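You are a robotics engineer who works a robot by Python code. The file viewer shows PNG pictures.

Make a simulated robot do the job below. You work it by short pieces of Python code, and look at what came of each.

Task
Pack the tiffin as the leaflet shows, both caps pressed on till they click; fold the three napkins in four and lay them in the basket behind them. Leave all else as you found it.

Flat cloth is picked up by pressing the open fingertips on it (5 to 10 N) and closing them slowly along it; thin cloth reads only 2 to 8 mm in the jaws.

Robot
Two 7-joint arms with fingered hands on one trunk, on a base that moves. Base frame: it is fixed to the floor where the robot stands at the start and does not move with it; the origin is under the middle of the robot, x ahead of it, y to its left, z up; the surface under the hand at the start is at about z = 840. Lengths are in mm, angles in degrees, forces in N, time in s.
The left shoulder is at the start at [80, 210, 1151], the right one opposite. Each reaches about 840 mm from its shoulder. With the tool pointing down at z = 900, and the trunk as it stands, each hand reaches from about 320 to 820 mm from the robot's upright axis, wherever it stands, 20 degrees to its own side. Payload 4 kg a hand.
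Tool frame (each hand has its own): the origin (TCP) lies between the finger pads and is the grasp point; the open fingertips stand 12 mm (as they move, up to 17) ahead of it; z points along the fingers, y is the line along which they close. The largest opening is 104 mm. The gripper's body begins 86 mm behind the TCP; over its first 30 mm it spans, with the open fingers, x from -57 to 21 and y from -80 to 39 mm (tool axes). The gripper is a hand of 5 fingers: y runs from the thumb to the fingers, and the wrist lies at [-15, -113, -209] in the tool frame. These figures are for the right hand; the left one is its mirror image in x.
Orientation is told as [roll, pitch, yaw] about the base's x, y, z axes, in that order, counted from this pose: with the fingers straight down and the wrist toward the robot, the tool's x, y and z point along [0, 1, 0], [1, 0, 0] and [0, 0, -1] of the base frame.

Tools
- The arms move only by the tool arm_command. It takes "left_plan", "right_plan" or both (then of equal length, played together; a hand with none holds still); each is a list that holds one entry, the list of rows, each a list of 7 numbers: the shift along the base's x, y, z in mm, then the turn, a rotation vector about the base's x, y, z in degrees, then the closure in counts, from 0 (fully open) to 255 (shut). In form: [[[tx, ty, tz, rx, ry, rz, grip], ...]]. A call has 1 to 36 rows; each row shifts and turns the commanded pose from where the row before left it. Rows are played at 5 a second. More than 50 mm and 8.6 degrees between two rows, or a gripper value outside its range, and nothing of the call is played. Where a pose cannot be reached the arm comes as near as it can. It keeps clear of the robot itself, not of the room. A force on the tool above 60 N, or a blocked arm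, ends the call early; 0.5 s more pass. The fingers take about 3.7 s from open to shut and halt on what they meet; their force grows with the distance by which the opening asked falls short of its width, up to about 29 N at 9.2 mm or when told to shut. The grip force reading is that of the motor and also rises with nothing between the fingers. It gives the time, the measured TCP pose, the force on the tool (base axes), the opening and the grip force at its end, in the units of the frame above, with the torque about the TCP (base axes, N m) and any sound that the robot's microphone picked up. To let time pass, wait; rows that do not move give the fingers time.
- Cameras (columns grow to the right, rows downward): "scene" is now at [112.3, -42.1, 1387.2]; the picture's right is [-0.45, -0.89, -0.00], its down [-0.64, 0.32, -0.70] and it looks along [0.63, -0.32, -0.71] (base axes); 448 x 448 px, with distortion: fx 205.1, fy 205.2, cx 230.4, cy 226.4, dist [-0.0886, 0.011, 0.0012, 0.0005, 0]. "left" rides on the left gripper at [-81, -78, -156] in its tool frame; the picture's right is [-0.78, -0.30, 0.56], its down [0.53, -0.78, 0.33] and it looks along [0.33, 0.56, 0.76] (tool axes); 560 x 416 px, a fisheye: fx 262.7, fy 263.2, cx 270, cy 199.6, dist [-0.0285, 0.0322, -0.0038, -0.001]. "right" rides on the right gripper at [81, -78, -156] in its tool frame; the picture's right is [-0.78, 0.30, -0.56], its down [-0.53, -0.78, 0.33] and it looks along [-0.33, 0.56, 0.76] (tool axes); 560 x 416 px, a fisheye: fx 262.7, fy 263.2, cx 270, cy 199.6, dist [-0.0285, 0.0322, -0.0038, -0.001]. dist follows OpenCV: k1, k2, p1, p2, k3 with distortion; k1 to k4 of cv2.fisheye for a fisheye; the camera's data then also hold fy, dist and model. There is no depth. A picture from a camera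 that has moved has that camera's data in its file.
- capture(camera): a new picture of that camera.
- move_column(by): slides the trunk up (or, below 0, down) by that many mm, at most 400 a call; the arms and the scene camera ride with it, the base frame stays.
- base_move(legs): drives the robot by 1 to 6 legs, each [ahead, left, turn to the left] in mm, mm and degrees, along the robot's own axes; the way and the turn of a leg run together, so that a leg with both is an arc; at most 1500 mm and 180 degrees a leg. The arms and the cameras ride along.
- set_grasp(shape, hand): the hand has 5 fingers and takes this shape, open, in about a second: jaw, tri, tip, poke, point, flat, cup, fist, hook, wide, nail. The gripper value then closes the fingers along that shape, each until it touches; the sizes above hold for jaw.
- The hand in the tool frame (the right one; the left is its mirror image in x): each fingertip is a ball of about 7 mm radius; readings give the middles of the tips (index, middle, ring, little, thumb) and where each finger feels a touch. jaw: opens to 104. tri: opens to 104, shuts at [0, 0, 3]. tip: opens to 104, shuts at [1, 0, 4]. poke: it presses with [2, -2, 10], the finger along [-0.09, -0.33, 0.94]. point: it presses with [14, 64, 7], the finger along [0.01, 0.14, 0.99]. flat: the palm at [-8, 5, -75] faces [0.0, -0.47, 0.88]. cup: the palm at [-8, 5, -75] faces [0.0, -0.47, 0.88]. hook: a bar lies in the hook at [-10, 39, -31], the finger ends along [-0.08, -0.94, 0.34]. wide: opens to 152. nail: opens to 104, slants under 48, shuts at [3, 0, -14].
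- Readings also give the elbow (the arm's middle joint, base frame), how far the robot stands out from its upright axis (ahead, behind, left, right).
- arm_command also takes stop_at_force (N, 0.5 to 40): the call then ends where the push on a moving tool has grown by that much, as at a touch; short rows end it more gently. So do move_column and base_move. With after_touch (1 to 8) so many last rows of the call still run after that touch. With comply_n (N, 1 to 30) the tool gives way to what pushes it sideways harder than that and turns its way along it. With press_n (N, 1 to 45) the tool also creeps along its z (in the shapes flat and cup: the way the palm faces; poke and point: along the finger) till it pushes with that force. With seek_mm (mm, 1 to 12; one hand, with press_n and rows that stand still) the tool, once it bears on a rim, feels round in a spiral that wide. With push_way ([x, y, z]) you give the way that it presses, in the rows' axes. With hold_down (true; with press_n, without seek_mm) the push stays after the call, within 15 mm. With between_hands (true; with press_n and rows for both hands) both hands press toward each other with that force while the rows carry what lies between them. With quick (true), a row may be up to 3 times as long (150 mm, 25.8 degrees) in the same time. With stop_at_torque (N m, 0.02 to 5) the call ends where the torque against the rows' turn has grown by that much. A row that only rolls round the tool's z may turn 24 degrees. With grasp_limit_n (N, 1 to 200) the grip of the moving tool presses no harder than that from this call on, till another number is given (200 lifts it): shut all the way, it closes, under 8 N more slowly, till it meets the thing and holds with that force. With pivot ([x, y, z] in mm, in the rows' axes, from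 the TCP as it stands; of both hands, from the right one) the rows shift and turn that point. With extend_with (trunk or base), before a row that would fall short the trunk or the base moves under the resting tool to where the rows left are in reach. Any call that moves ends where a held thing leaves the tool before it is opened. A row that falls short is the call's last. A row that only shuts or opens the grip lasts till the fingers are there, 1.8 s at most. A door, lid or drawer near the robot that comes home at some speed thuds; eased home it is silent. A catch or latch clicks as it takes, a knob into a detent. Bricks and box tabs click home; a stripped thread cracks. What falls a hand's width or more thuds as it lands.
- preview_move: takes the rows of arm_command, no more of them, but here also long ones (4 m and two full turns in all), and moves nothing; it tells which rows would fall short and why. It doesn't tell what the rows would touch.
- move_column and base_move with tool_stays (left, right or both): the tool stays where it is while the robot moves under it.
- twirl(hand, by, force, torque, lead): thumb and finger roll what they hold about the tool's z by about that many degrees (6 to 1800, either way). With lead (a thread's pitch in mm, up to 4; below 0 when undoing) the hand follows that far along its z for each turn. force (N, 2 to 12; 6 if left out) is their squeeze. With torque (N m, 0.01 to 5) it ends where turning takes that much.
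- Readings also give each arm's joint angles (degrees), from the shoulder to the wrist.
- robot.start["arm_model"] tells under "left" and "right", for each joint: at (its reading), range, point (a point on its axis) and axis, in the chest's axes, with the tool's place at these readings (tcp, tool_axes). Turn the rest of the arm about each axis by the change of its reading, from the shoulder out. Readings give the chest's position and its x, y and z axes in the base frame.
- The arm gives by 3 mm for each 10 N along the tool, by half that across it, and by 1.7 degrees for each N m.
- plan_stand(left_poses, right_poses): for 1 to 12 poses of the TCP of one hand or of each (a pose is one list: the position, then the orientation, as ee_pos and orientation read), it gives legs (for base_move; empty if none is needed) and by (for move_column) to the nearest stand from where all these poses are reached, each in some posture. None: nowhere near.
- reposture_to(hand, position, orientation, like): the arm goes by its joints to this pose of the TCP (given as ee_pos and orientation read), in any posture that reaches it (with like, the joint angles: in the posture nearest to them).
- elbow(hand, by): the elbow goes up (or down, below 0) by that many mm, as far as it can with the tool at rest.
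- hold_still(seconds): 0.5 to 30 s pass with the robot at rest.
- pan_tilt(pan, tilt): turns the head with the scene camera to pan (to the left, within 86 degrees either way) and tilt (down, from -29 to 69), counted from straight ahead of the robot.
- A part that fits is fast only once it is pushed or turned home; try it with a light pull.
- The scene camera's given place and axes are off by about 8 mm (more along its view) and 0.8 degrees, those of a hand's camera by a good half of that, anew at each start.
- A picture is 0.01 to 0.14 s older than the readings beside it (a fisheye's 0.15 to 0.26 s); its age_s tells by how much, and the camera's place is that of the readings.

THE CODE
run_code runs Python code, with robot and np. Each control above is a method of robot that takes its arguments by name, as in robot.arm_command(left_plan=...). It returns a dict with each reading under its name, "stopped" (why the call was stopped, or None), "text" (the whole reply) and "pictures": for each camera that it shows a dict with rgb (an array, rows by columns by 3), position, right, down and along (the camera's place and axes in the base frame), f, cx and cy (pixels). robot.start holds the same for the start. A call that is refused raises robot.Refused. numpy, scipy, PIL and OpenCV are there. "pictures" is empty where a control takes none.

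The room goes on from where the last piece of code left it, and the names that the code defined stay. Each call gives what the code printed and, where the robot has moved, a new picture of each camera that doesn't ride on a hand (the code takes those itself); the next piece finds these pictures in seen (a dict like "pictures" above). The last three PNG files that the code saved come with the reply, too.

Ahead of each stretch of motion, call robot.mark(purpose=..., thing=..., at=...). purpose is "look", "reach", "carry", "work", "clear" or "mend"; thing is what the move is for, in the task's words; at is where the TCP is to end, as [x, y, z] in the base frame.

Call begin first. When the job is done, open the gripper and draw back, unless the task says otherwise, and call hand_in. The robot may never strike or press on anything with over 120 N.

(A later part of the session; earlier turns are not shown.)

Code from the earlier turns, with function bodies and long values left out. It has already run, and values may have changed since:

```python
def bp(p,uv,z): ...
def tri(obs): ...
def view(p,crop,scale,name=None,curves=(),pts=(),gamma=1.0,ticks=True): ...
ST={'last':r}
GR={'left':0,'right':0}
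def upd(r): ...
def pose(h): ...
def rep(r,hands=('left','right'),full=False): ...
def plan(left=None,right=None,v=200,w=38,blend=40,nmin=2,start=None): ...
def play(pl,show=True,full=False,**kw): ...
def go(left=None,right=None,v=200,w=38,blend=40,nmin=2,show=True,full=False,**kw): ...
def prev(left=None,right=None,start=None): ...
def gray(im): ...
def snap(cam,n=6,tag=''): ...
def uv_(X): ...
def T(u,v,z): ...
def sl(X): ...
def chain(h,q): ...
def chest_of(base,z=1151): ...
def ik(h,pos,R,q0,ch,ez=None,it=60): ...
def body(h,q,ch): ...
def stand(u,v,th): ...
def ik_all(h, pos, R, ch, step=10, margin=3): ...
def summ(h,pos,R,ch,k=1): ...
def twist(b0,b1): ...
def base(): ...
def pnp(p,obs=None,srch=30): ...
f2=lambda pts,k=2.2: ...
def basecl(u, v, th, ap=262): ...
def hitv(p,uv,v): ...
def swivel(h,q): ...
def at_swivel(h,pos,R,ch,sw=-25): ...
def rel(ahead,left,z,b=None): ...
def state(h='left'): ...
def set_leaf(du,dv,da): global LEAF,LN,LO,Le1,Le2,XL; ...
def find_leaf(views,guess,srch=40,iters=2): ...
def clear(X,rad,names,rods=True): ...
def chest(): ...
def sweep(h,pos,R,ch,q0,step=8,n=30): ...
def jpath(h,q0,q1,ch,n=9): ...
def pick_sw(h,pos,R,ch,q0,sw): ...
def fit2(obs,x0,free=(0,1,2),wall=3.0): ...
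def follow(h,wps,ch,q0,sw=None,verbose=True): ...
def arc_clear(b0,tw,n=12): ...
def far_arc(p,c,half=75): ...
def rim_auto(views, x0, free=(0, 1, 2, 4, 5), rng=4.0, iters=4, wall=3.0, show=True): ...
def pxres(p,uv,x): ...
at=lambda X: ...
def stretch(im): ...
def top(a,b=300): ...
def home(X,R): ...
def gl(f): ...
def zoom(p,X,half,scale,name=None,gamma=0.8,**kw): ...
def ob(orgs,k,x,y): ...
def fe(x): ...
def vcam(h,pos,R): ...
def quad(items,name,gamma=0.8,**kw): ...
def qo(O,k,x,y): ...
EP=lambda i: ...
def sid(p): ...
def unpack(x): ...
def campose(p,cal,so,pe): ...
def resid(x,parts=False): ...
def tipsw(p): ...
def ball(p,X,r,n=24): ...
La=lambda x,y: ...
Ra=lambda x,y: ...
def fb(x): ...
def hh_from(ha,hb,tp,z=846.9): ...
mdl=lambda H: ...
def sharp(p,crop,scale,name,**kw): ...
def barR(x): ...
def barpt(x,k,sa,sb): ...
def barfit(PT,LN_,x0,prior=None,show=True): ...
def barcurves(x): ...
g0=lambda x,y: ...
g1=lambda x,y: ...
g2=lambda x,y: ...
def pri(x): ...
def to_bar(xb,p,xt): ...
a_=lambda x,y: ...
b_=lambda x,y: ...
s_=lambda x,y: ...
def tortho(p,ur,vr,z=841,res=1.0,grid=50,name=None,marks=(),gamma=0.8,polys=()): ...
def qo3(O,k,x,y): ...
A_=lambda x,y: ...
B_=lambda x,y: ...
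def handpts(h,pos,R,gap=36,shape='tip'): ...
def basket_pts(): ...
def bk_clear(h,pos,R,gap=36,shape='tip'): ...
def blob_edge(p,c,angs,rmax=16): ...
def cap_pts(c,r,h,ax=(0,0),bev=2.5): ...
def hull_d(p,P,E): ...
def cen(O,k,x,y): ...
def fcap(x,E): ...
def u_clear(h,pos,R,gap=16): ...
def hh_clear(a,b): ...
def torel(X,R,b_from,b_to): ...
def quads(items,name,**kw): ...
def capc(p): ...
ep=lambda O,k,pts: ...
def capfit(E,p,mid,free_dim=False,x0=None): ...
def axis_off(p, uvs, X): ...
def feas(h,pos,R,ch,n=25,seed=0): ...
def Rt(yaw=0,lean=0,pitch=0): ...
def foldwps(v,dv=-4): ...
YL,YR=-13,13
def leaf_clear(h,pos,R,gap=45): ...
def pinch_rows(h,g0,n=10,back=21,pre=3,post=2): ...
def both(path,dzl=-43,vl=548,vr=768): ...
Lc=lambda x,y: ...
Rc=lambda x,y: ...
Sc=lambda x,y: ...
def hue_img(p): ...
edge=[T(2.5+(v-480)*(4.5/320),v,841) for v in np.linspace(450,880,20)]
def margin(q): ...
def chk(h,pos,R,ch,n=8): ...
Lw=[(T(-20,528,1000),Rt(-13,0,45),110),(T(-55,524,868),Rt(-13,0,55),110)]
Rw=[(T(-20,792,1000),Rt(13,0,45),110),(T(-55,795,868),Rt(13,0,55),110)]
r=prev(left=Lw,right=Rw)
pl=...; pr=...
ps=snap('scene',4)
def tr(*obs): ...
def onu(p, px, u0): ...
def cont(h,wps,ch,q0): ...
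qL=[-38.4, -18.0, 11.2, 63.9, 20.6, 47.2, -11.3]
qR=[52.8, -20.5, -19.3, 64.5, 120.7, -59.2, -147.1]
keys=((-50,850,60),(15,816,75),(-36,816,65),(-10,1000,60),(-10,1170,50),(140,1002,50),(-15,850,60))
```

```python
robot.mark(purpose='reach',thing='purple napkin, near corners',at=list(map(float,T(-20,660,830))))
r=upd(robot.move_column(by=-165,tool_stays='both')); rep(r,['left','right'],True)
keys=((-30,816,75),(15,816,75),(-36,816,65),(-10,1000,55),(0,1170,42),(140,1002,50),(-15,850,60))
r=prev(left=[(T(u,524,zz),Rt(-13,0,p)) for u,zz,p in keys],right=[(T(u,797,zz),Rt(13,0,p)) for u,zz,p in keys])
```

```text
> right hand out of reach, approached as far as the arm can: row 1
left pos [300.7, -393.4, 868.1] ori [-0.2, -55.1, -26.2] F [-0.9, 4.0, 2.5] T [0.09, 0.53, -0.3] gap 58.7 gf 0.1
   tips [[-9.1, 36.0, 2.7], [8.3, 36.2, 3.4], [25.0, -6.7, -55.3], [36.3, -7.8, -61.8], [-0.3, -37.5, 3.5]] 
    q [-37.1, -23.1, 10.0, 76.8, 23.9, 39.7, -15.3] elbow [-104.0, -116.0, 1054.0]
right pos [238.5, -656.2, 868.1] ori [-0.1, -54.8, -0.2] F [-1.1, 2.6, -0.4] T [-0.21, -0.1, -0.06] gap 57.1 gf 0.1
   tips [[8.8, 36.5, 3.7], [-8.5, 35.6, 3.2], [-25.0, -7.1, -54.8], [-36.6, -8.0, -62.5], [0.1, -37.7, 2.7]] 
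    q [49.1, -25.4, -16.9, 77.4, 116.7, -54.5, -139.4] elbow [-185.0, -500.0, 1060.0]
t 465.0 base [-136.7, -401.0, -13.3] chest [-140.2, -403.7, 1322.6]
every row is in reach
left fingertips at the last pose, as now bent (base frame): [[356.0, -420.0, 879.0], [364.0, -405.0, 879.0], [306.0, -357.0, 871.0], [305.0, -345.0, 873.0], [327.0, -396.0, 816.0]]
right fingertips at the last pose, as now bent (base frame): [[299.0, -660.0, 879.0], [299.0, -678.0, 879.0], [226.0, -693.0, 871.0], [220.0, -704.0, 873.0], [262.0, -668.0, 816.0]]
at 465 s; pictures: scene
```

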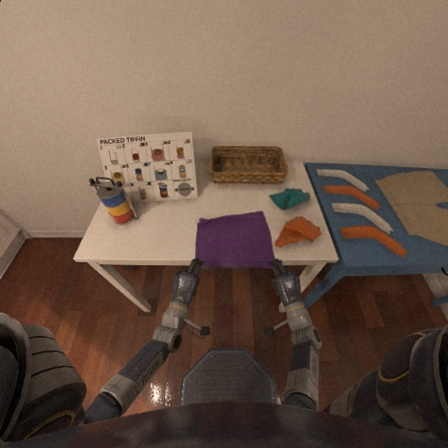

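```python
def cnt(gap): return float(np.interp(gap,[0,14,26,33,44,50,58,104][::1],[255,222,195,175,145,130,110,0]))
def thw(h,u,v,z,pitch,gap,yaw=None,lean=0):
    R=Rt((YL if h=='left' else YR) if yaw is None else yaw,lean,pitch)
    return (T(u,v,z)-R@np.array([0,-(gap/2+8),3]),R,cnt(gap))
def tips_t(h):
    r=ST['last'];p,R=pose(h);k=[k for k in r if k.startswith(h) and 'tip' in k][0]
    return np.round([uv_(p+R@np.array(t)) for t in r[k]],1)
print([k for k in ST['last'] if k.startswith('left')])
Lw=[thw('left',-48,514,772,72,84),thw('left',-25,517,767,74,84),thw('left',3,523,769,74,84)]
Rw=[thw('right',-48,808,800,65,66),thw('right',-25,805,796,67,66),thw('right',-4,801,798,68,66)]
r=prev(left=Lw,right=Rw)
print(hh_clear((Lw[-1][0],Lw[-1][1]),(Rw[-1][0],Rw[-1][1])),[np.round(uv_(w[0])) for w in Lw+Rw])
if r['text'].startswith('every row'):
    robot.mark(purpose='reach',thing='purple napkin, near corners',at=list(map(float,Lw[-1][0])))
    go(left=Lw,right=Rw,v=90,blend=15,full=True)
    pl=snap('left',3); pr=snap('right',3)
    view(pl,(0,0,560,416),2,'l.png',curves=[edge],gamma=0.8); view(pr,(0,0,560,416),2,'r.png',curves=[edge],gamma=0.8)
```

```text
['left_ee_pos', 'left_orientation', 'left_contact_force', 'left_torque', 'left_finger_gap', 'left_gripper_force', 'left_shape', 'left_fingertips', 'left_joint angles', 'left_elbow']
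every row is in reach
left fingertips at the last pose, as now bent (base frame): [[377.0, -425.0, 851.0], [384.0, -410.0, 851.0], [330.0, -364.0, 826.0], [329.0, -351.0, 827.0], [362.0, -408.0, 781.0]]
right fingertips at the last pose, as now bent (base frame): [[317.0, -666.0, 869.0], [317.0, -684.0, 869.0], [246.0, -700.0, 851.0], [239.0, -711.0, 852.0], [289.0, -675.0, 801.0]]
139 [array([-36., 517., 820.]), array([-14., 519., 816.]), array([ 14., 525., 818.]), array([-34., 805., 838.]), array([-12., 802., 835.]), array([  8., 798., 837.])]
  > left joints allow a turn about the tool's z of: [160.0, -160.0]
  > right joints allow a turn about the tool's z of: [160.0, -30.0]
left pos [367.7, -410.5, 817.6] ori [0.2, -74.1, -26.8] F [-1.0, 4.0, 2.1] T [0.26, 0.62, -0.33] gap 85.7 gf 0.1
   tips [[-9.5, 49.0, 3.9], [9.3, 49.0, 4.1], [25.0, -6.7, -55.3], [36.3, -7.8, -61.8], [0.7, -50.2, 2.6]] 
    q [-22.2, 12.9, 35.5, 14.8, -26.8, 85.3, 4.6] elbow [20.0, -257.0, 1027.0]
right pos [299.6, -674.8, 836.7] ori [0.3, -68.1, -0.6] F [-2.1, 3.0, 0.5] T [-0.22, 0.15, -0.02] gap 64.7 gf 0.0
   tips [[8.8, 39.9, 3.6], [-8.6, 41.4, 3.7], [-25.0, -7.1, -54.8], [-36.6, -8.0, -62.5], [-0.3, -41.0, 3.1]] 
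    q [56.1, -2.1, -45.8, 42.4, 155.0, -67.0, -164.7] elbow [-134.0, -608.0, 1023.0]
t 467.5 base [-136.7, -401.0, -13.3] chest [-139.5, -404.4, 1322.6]
at 468 s; pictures: scene, l.png, r.png
```

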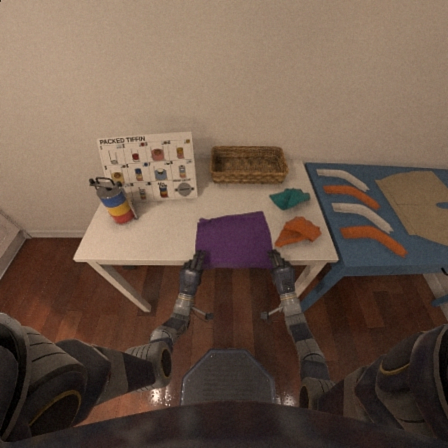

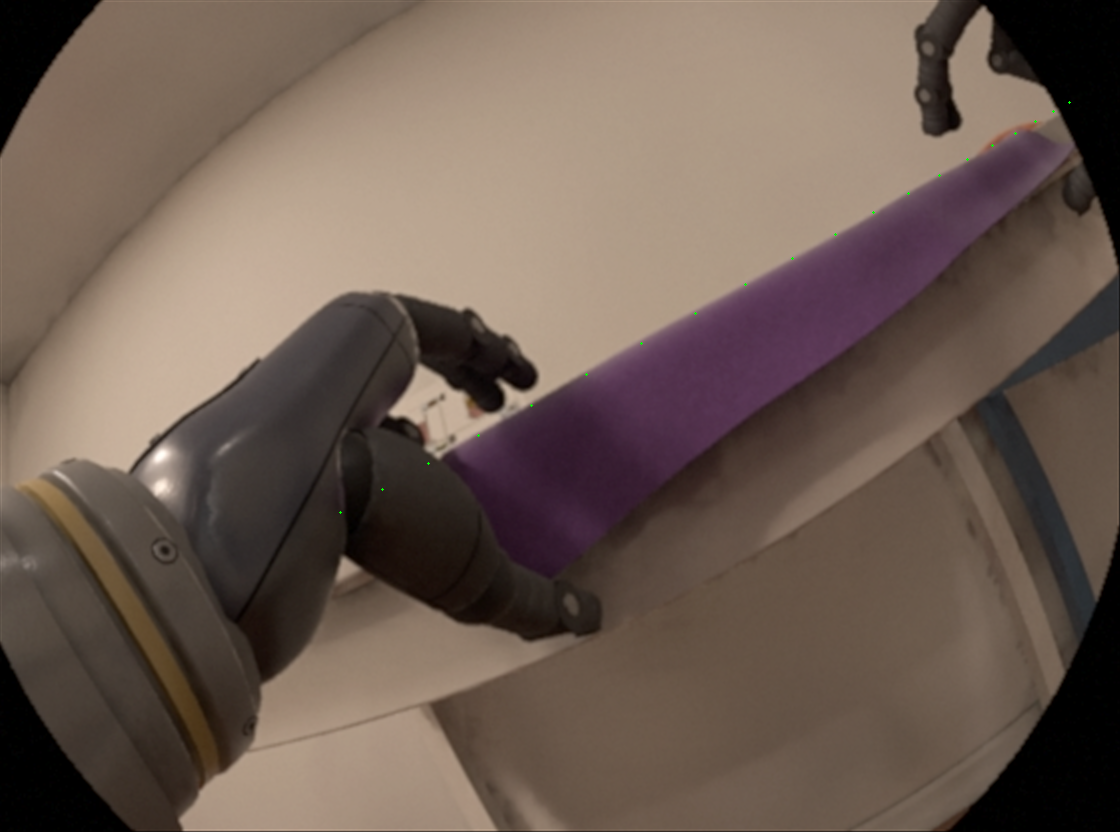

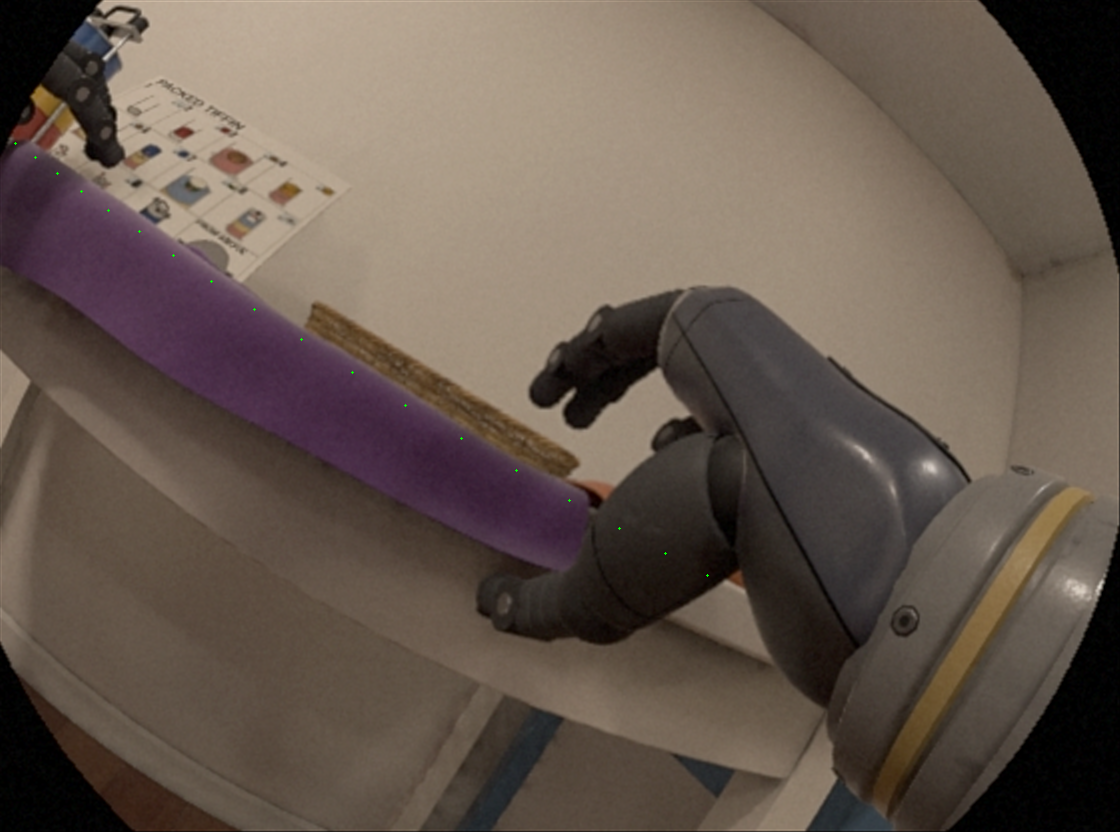

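```python
print(base(), np.round(uv_(pose('left')[0]),1), np.round(uv_(pose('right')[0]),1), GR)
print(tips_t('left'),tips_t('right'))
Lw=[thw('left',2,523,787,74,78),thw('left',-13,523,799,70,64),thw('left',-30,523,808,62,44)]
Rw=[thw('right',-4,801,815,66,58),thw('right',-5,801,826,63,48),thw('right',-8,801,832,60,40)]
r=prev(left=Lw,right=Rw)
if r['text'].startswith('every row'):
    robot.mark(purpose='reach',thing='purple napkin, near corners',at=list(map(float,Lw[-1][0])))
    go(left=Lw,right=Rw,v=40,blend=10,full=True)
    pl=snap('left',3); pr=snap('right',3)
    view(pl,(0,0,560,416),2,'l.png',curves=[edge],gamma=0.8); view(pr,(0,0,560,416),2,'r.png',curves=[edge],gamma=0.8)
    print(tips_t('left'),tips_t('right'))
```

```text
[-136.7 -401.   -13.3] [ 13.3 525.6 817.6] [  8.3 798.5 836.7] {'left': 48.0, 'right': 91.0}
[[ 27.8 538.9 863.6]
 [ 32.3 520.6 863.6]
 [-34.6 488.7 826.3]
 [-38.4 476.2 827.1]
 [  2.5 522.3 768.6]] [[ 24.  785.9 872.4]
 [ 28.6 802.7 873.7]
 [-38.2 835.  850.5]
 [-42.8 848.  852.5]
 [ -3.8 801.6 797.5]]
every row is in reach
left fingertips at the last pose, as now bent (base frame): [[357.0, -423.0, 877.0], [365.0, -407.0, 877.0], [302.0, -358.0, 855.0], [301.0, -345.0, 858.0], [319.0, -394.0, 790.0]]
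right fingertips at the last pose, as now bent (base frame): [[319.0, -665.0, 891.0], [319.0, -683.0, 891.0], [244.0, -699.0, 879.0], [237.0, -709.0, 882.0], [277.0, -674.0, 821.0]]
  > left joints allow a turn about the tool's z of: [110.0, -160.0]
  > right joints allow a turn about the tool's z of: [130.0, -120.0]
left pos [336.8, -403.0, 836.0] ori [-0.3, -62.1, -26.0] F [-1.0, 4.4, 3.2] T [0.34, 0.47, -0.36] gap 45.4 gf 0.1
   tips [[-7.6, 28.4, 4.4], [8.6, 30.2, 4.2], [25.0, -6.7, -55.3], [36.3, -7.8, -61.8], [-0.2, -29.9, 3.2]] 
    q [-51.4, -11.3, 25.5, 55.1, 17.3, 54.6, -7.3] elbow [-55.0, -153.0, 1032.0]
right pos [294.9, -673.2, 857.5] ori [-0.3, -60.4, 0.0] F [-1.1, 0.7, -0.7] T [-0.03, -0.03, 0.28] gap 38.4 gf 0.1
   tips [[7.7, 27.1, 5.1], [-8.9, 28.0, 3.4], [-25.0, -7.1, -54.8], [-36.4, -7.5, -61.8], [-0.8, -28.1, 2.9]] 
    q [55.0, -12.7, -31.7, 62.2, 131.6, -54.6, -149.7] elbow [-152.0, -554.0, 1034.1]
t 470.0 base [-136.7, -401.0, -13.3] chest [-139.7, -404.1, 1322.5]
[[ -3.5 536.7 859.1]
 [  0.8 521.  860.7]
 [-63.7 489.5 855.9]
 [-67.2 477.1 857.9]
 [-29.5 523.3 808.1]] [[ 18.9 786.5 878.5]
 [ 21.7 802.9 880.2]
 [-40.8 834.  878.5]
 [-44.4 846.5 881.6]
 [ -7.5 801.5 831.6]]
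at 470 s; pictures: scene, l.png, r.png
```

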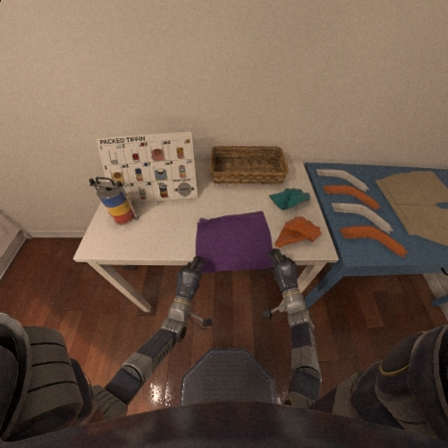

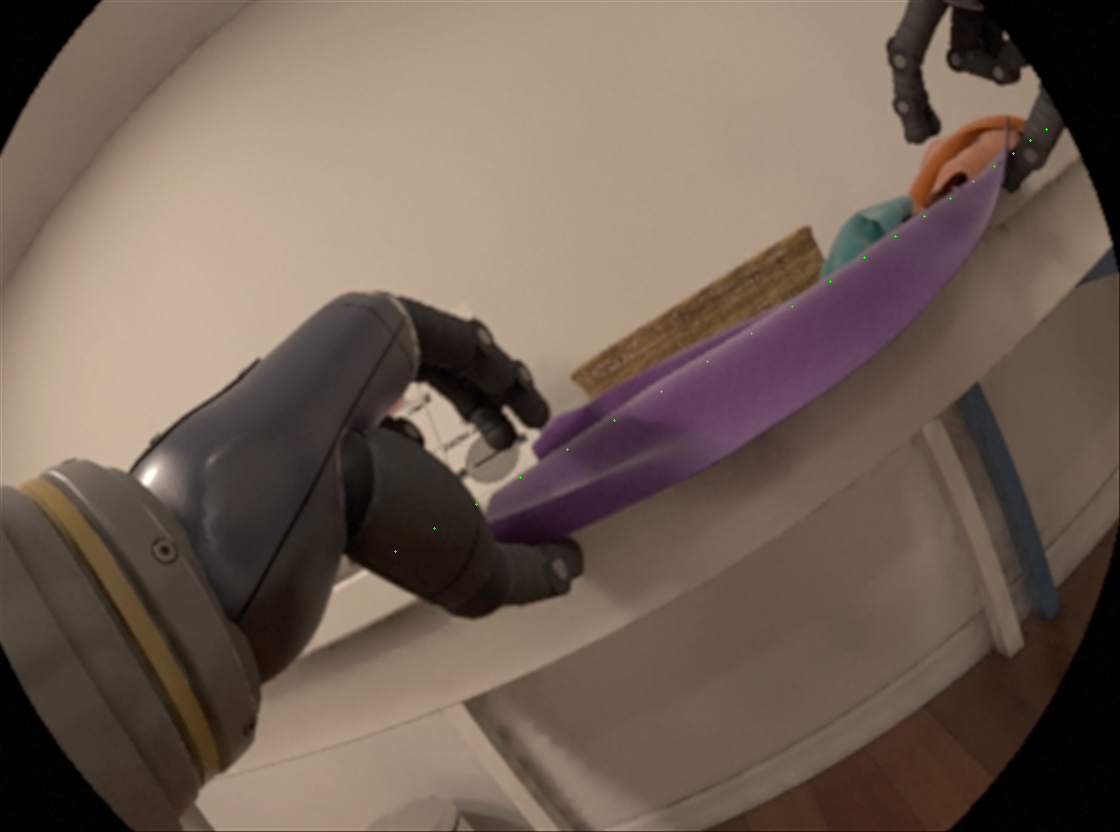

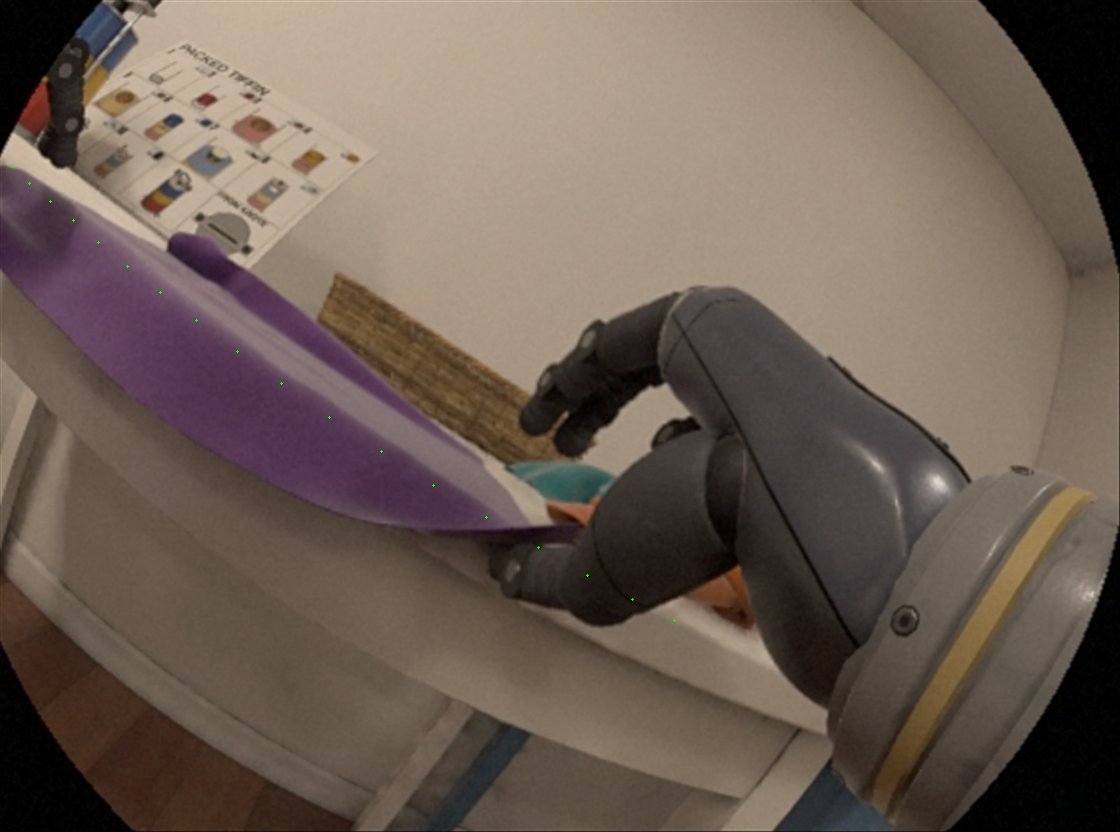

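```python
ps=snap('scene',4)
view(pl,(220,190,400,320),6,'l.png',curves=[edge],gamma=0.6,pts=[T(*t) for t in tips_t('left')[[0,1,4]]])
view(ps,(175,235,295,295),9,'s.png',curves=[edge],gamma=0.7,pts=[T(*t) for t in tips_t('left')[[4]]]+[T(*t) for t in tips_t('right')[[4]]])
view(pr,(0,50,120,180),7,'r2.png',curves=[edge],gamma=0.6,pts=[T(*t) for t in tips_t('left')[[0,1,4]]])
print(uv_(pl['position']),uv_(pr['position']))
```

```text
[-209.2  568.2  836.3] [-182.3  760.1  868.3]
at 470 s; pictures: l.png, s.png, r2.png
```

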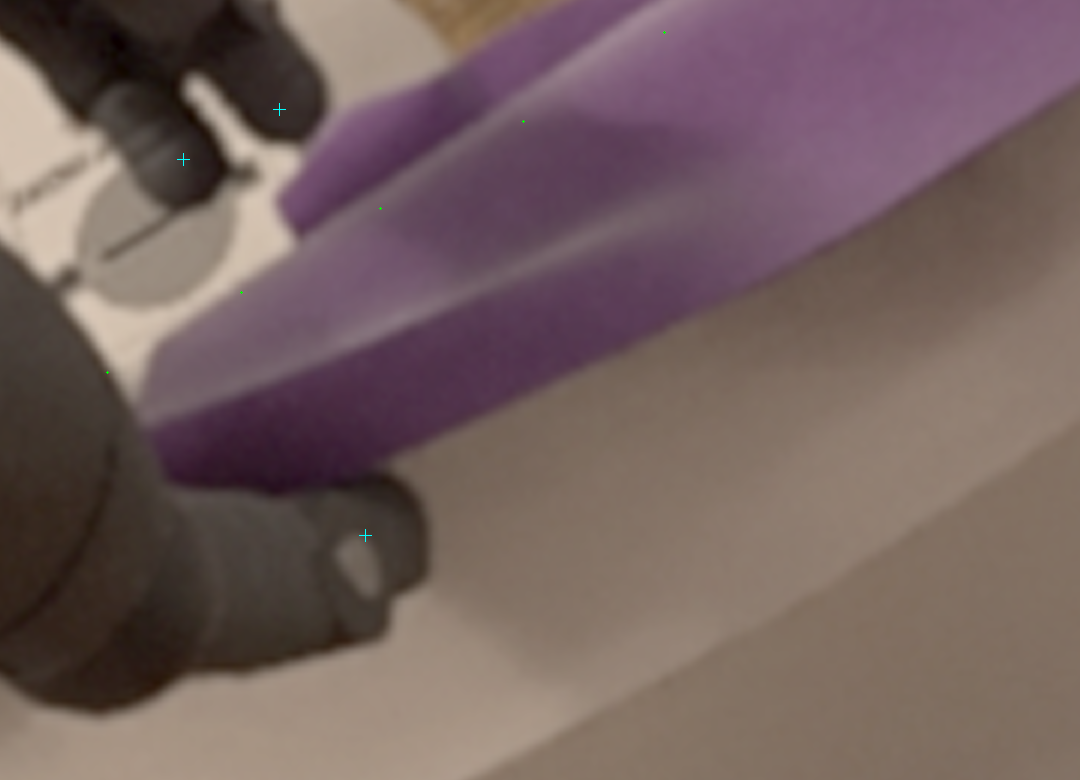

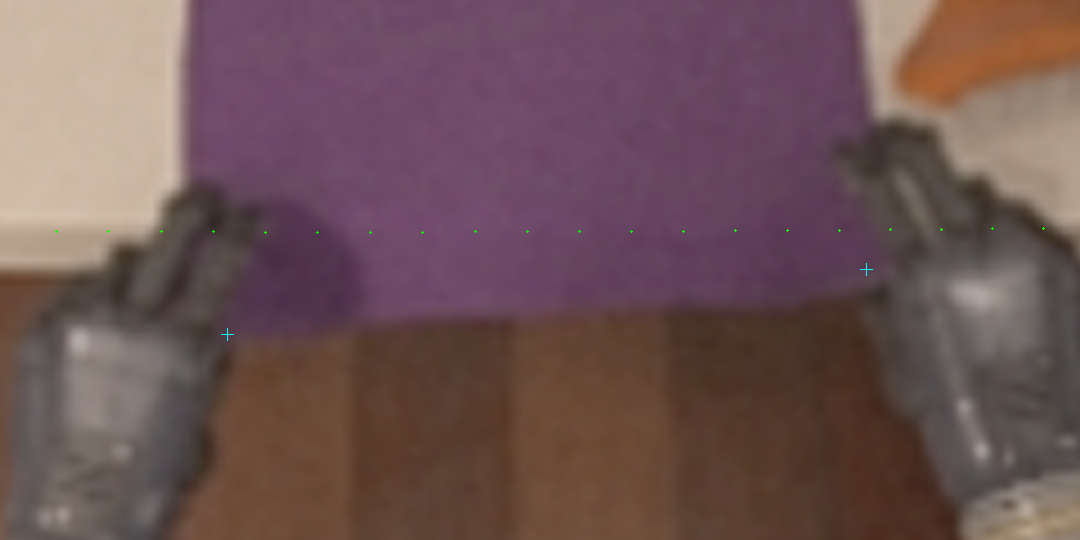

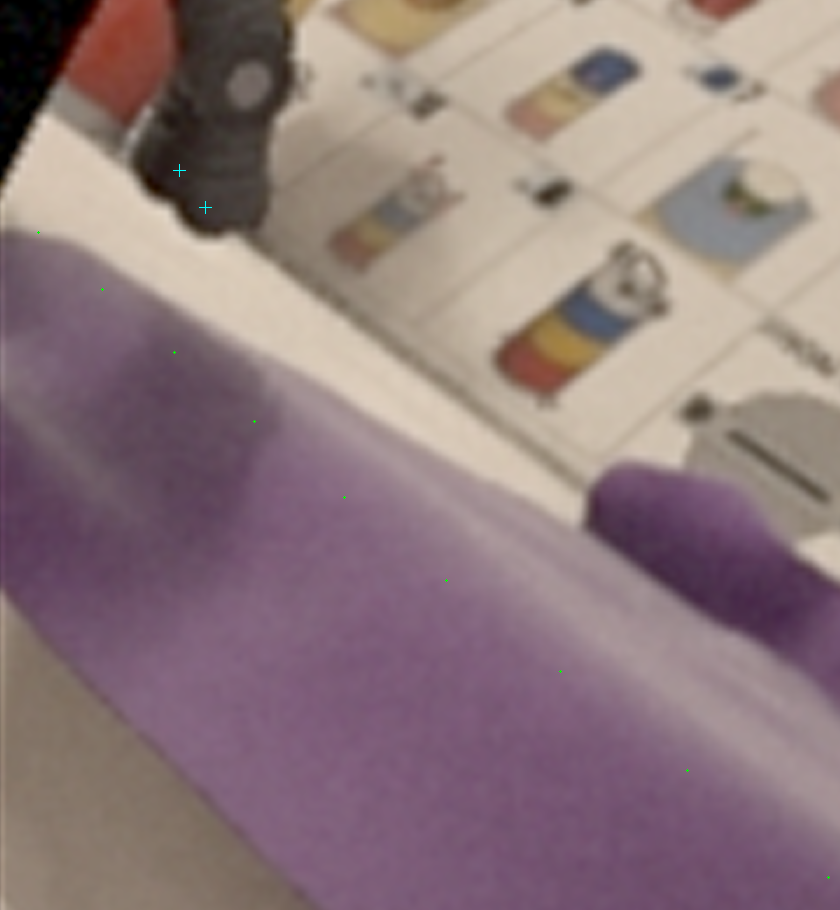

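```python
robot.mark(purpose='reach',thing='purple napkin, near corners',at=list(map(float,T(-25,523,830))))
Lw=[(T(-24,523,831),Rt(YL,0,60),200)]; Rw=[(T(-8,800,848),Rt(YR,0,60),205)]
pl_=plan(Lw,Rw,v=25,nmin=4)
for h in pl_: pl_[h]+=[[0,0,0,0,0,0,255]]*3
r=play(pl_,full=True,grasp_limit_n=14)
pl=snap('left',3); pr=snap('right',3)
view(pl,(150,100,450,350),3.5,'l.png',gamma=0.7); view(pr,(110,100,410,350),3.5,'r.png',gamma=0.7)
```

```text
> left joints allow a turn about the tool's z of: [100.0, -160.0]
  > right joints allow a turn about the tool's z of: [180.0, -100.0]
left pos [331.8, -399.5, 831.0] ori [0.0, -60.4, -26.4] F [-0.8, 4.0, 3.8] T [0.45, 0.6, -0.29] gap 0.0 gf 14.2
    left_mean force [-0.8, 4.03, 3.74]
   tips [[-9.2, 0.0, 2.5], [12.6, 0.2, 4.6], [25.1, -6.0, -64.2], [36.2, -7.1, -68.8], [1.5, -9.4, 5.1]] 
    q [-50.9, -12.6, 24.1, 56.4, 18.6, 53.0, -8.1] elbow [-59.0, -147.0, 1034.0]
right pos [283.8, -672.4, 848.4] ori [0.1, -59.8, -0.8] F [-0.8, 2.4, 0.9] T [-0.19, -0.08, 0.14] gap 0.0 gf 14.0
    right_mean force [-1.1, 2.84, 1.15]
   tips [[9.0, -0.9, 3.2], [-8.9, 1.1, 4.7], [-25.6, -5.7, -63.5], [-37.1, -5.1, -68.0], [-1.3, -6.1, 4.1]] 
    q [55.1, -13.9, -29.5, 61.4, 130.3, -56.2, -150.0] elbow [-154.0, -548.0, 1036.0]
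t 473.9 base [-136.7, -401.0, -13.3] chest [-139.8, -404.0, 1322.5]
at 474 s; pictures: scene, l.png, r.png
```

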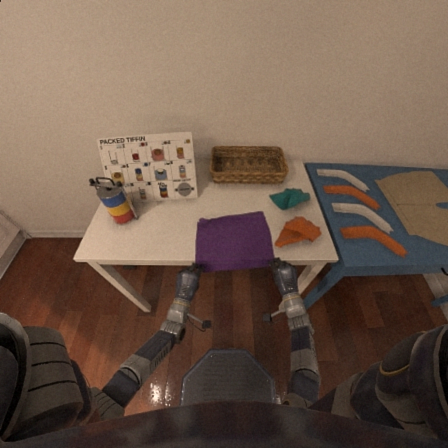

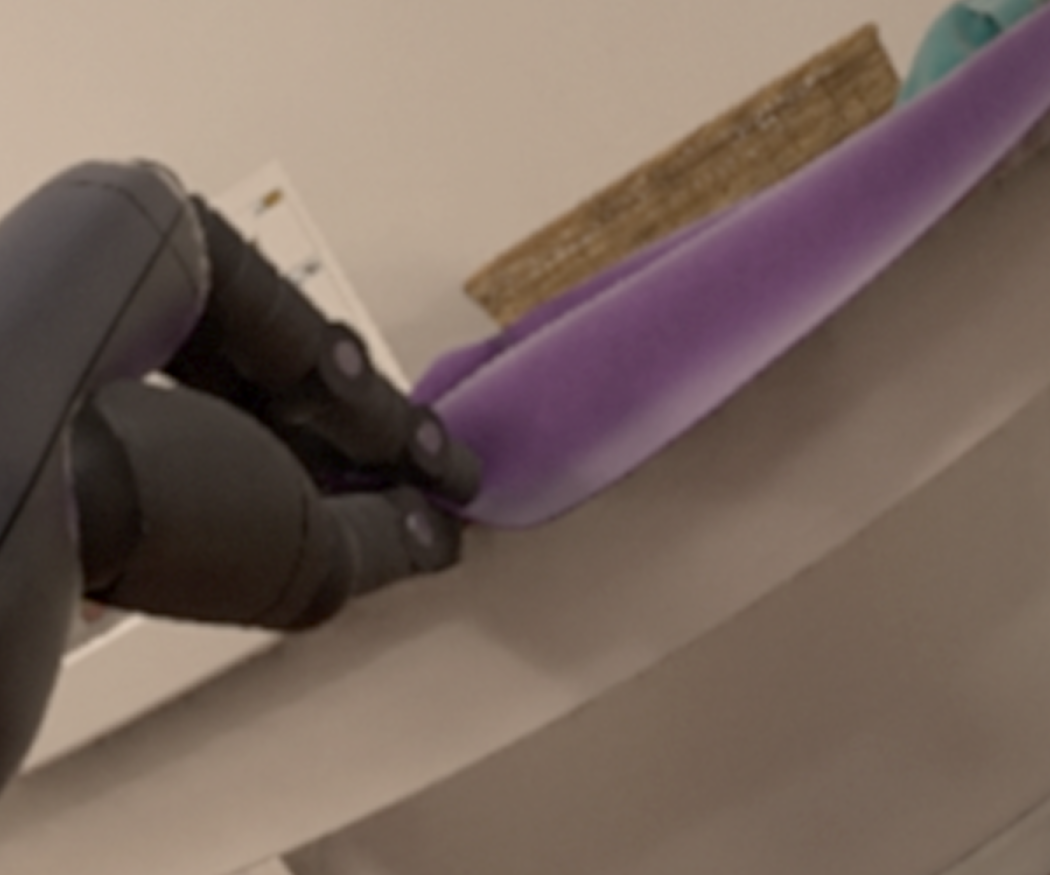

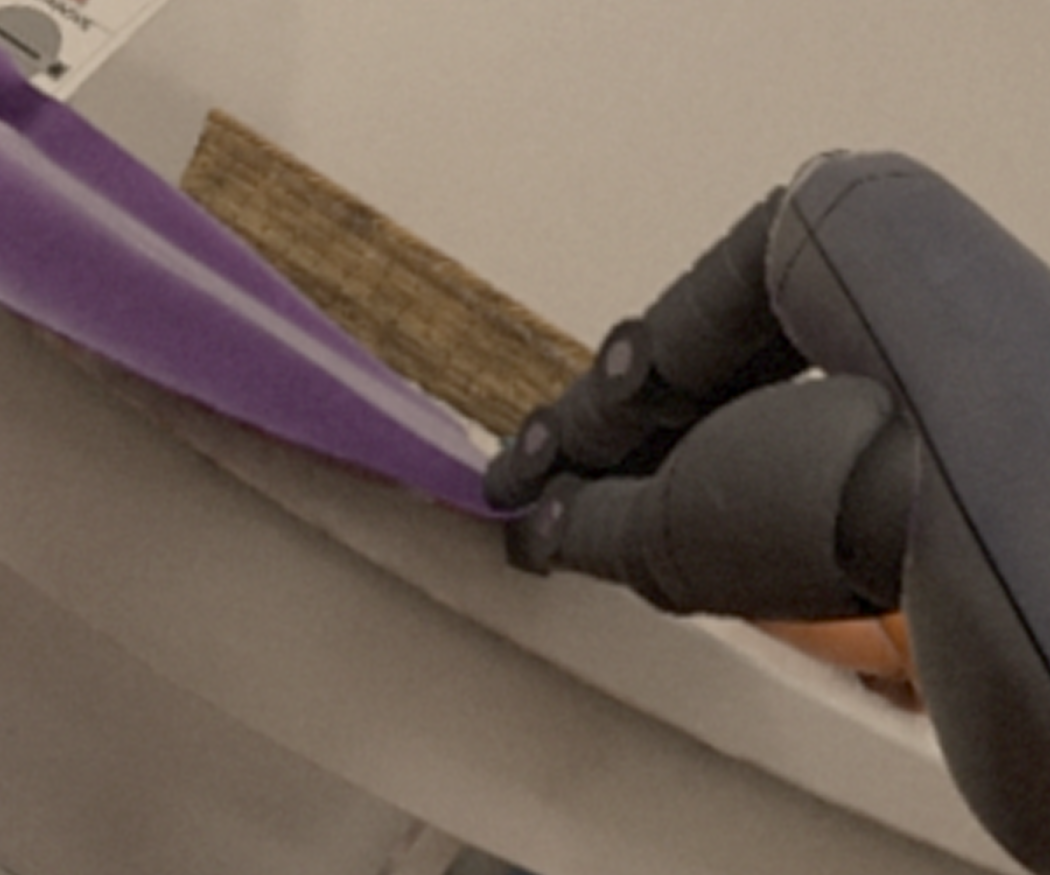

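```python
Lw=[(T(-15,515,900),Rt(YL,0,57),255),(T(10,505,1040),Rt(YL,0,50),255),(T(-20,503,1185),Rt(YL,0,45),255)]
Rw=[(T(-10,795,905),Rt(YR,0,57),255),(T(13,785,1040),Rt(YR,0,50),255),(T(-16,783,1185),Rt(YR,0,45),255)]
r=prev(left=Lw,right=Rw)
if r['text'].startswith('every row'):
    robot.mark(purpose='work',thing='fold the purple napkin in half',at=list(map(float,Lw[-1][0])))
    go(left=Lw,right=Rw,v=130,blend=60,full=True)
    pl=snap('left',1); pr=snap('right',1); ps=snap('scene',1)
    view(pl,(0,0,560,416),2,'l.png',gamma=0.8); view(pr,(0,0,560,416),2,'r.png',gamma=0.8); view(ps,(130,90,330,310),4.5,'s.png',gamma=0.8)
```

```text
every row is in reach
left fingertips at the last pose, as now bent (base frame): [[339.0, -390.0, 1183.0], [349.0, -372.0, 1183.0], [307.0, -336.0, 1227.0], [310.0, -324.0, 1231.0], [339.0, -379.0, 1176.0]]
right fingertips at the last pose, as now bent (base frame): [[282.0, -646.0, 1183.0], [284.0, -664.0, 1182.0], [230.0, -680.0, 1227.0], [227.0, -692.0, 1231.0], [278.0, -656.0, 1178.0]]
  > left joints allow a turn about the tool's z of: [270.0, -230.0]
  > right joints allow a turn about the tool's z of: [80.0, -260.0]
left pos [340.7, -380.5, 1185.7] ori [0.0, -44.8, -26.6] F [0.1, 3.0, 2.1] T [0.08, 0.39, -0.39] gap 0.0 gf 13.1
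   tips [[-9.2, 0.0, 2.5], [12.6, 0.2, 4.6], [25.3, -3.5, -65.7], [36.6, -6.7, -69.6], [0.6, -7.0, 3.7]] 
    q [-9.4, -1.6, 6.0, 138.0, 12.0, -55.3, -8.2] elbow [-42.0, -209.0, 1023.0]
right pos [279.0, -654.3, 1185.0] ori [0.4, -45.2, -0.6] F [0.2, 4.3, -1.0] T [-0.31, -0.09, -0.43] gap 0.0 gf 14.2
   tips [[9.1, 1.5, 3.6], [-8.4, 1.6, 4.6], [-25.0, -3.9, -64.9], [-37.7, -5.1, -71.1], [-0.2, -5.5, 3.9]] 
    q [44.1, -2.3, -42.5, 137.4, 17.6, -55.4, -13.6] elbow [-138.0, -611.0, 1024.0]
t 477.9 base [-136.7, -401.0, -13.3] chest [-139.7, -404.1, 1322.6]
at 479 s; pictures: scene, l.png, r.png, s.png
```

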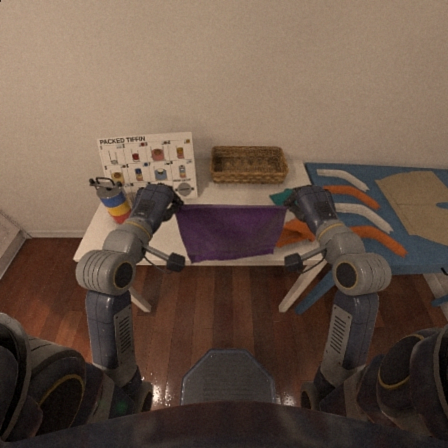

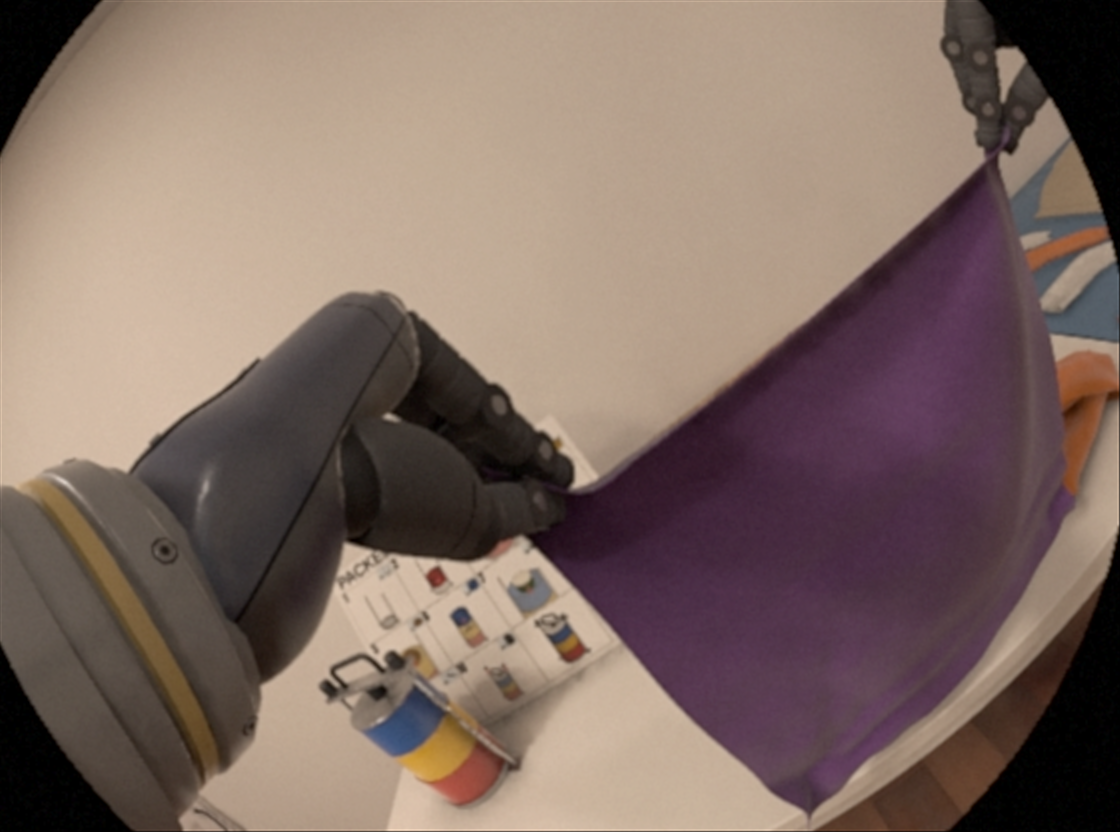

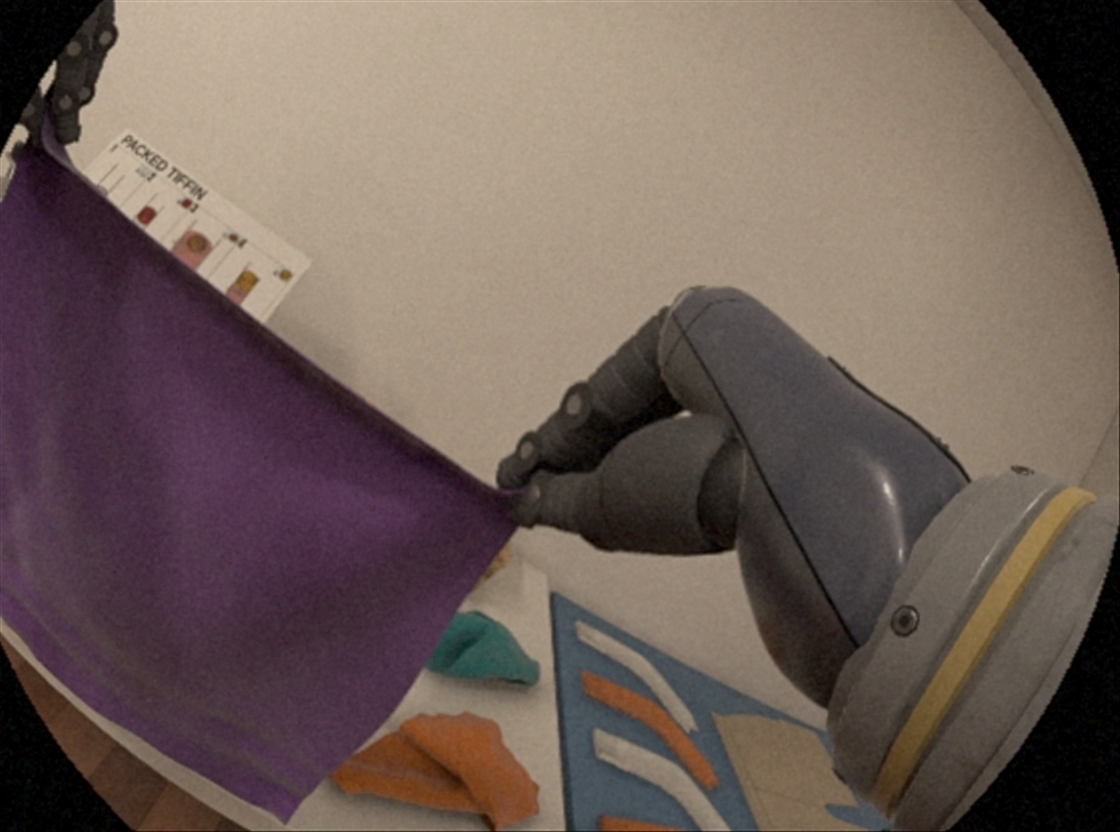

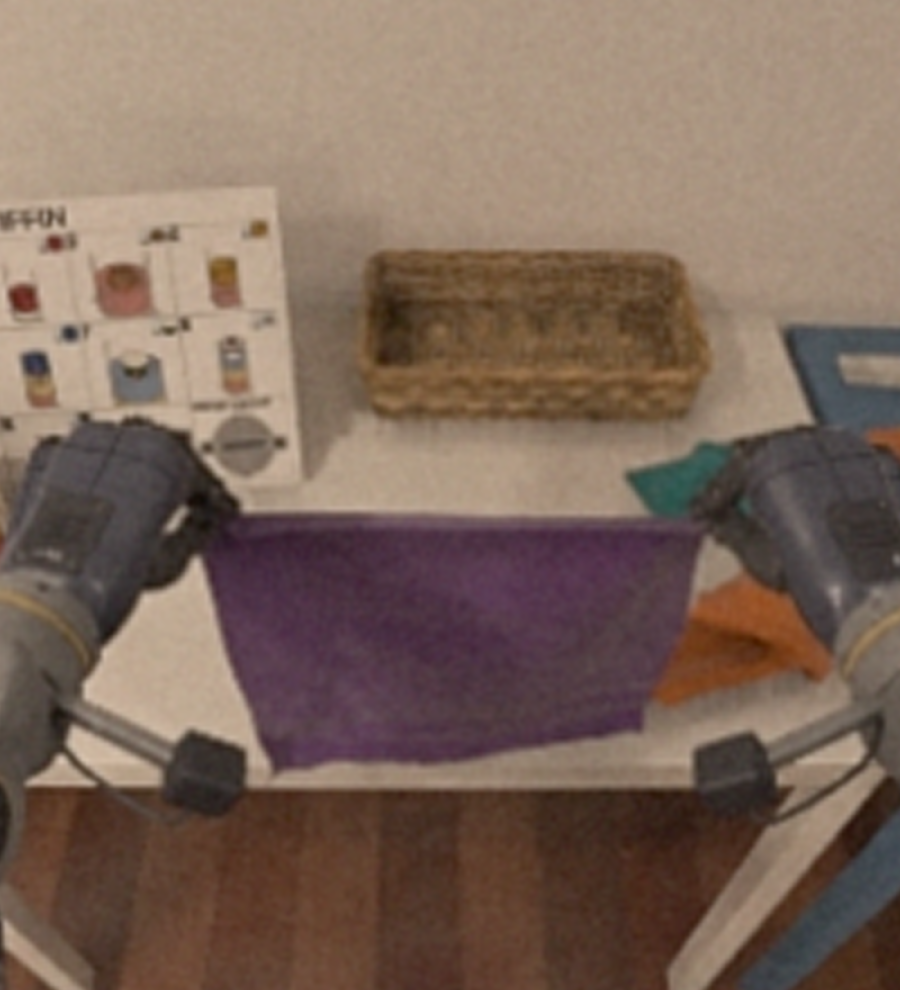

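```python
import time
time.sleep(2.5)
pl=snap('left',1); pr=snap('right',1); ps=snap('scene',2)
view(pl,(330,180,560,416),4,'l.png',gamma=0.8); view(pr,(0,200,240,416),4,'r.png',gamma=0.8); view(ps,(170,190,300,280),8,'s.png',gamma=0.8)
print(uv_(pl['position']),uv_(pr['position']),uv_(ps['position']))
```

```text
[-202.7  546.5 1238. ] [-193.4  743.8 1240.2] [-371.9  631.3 1555.9]
at 480 s; pictures: l.png, r.png, s.png
```

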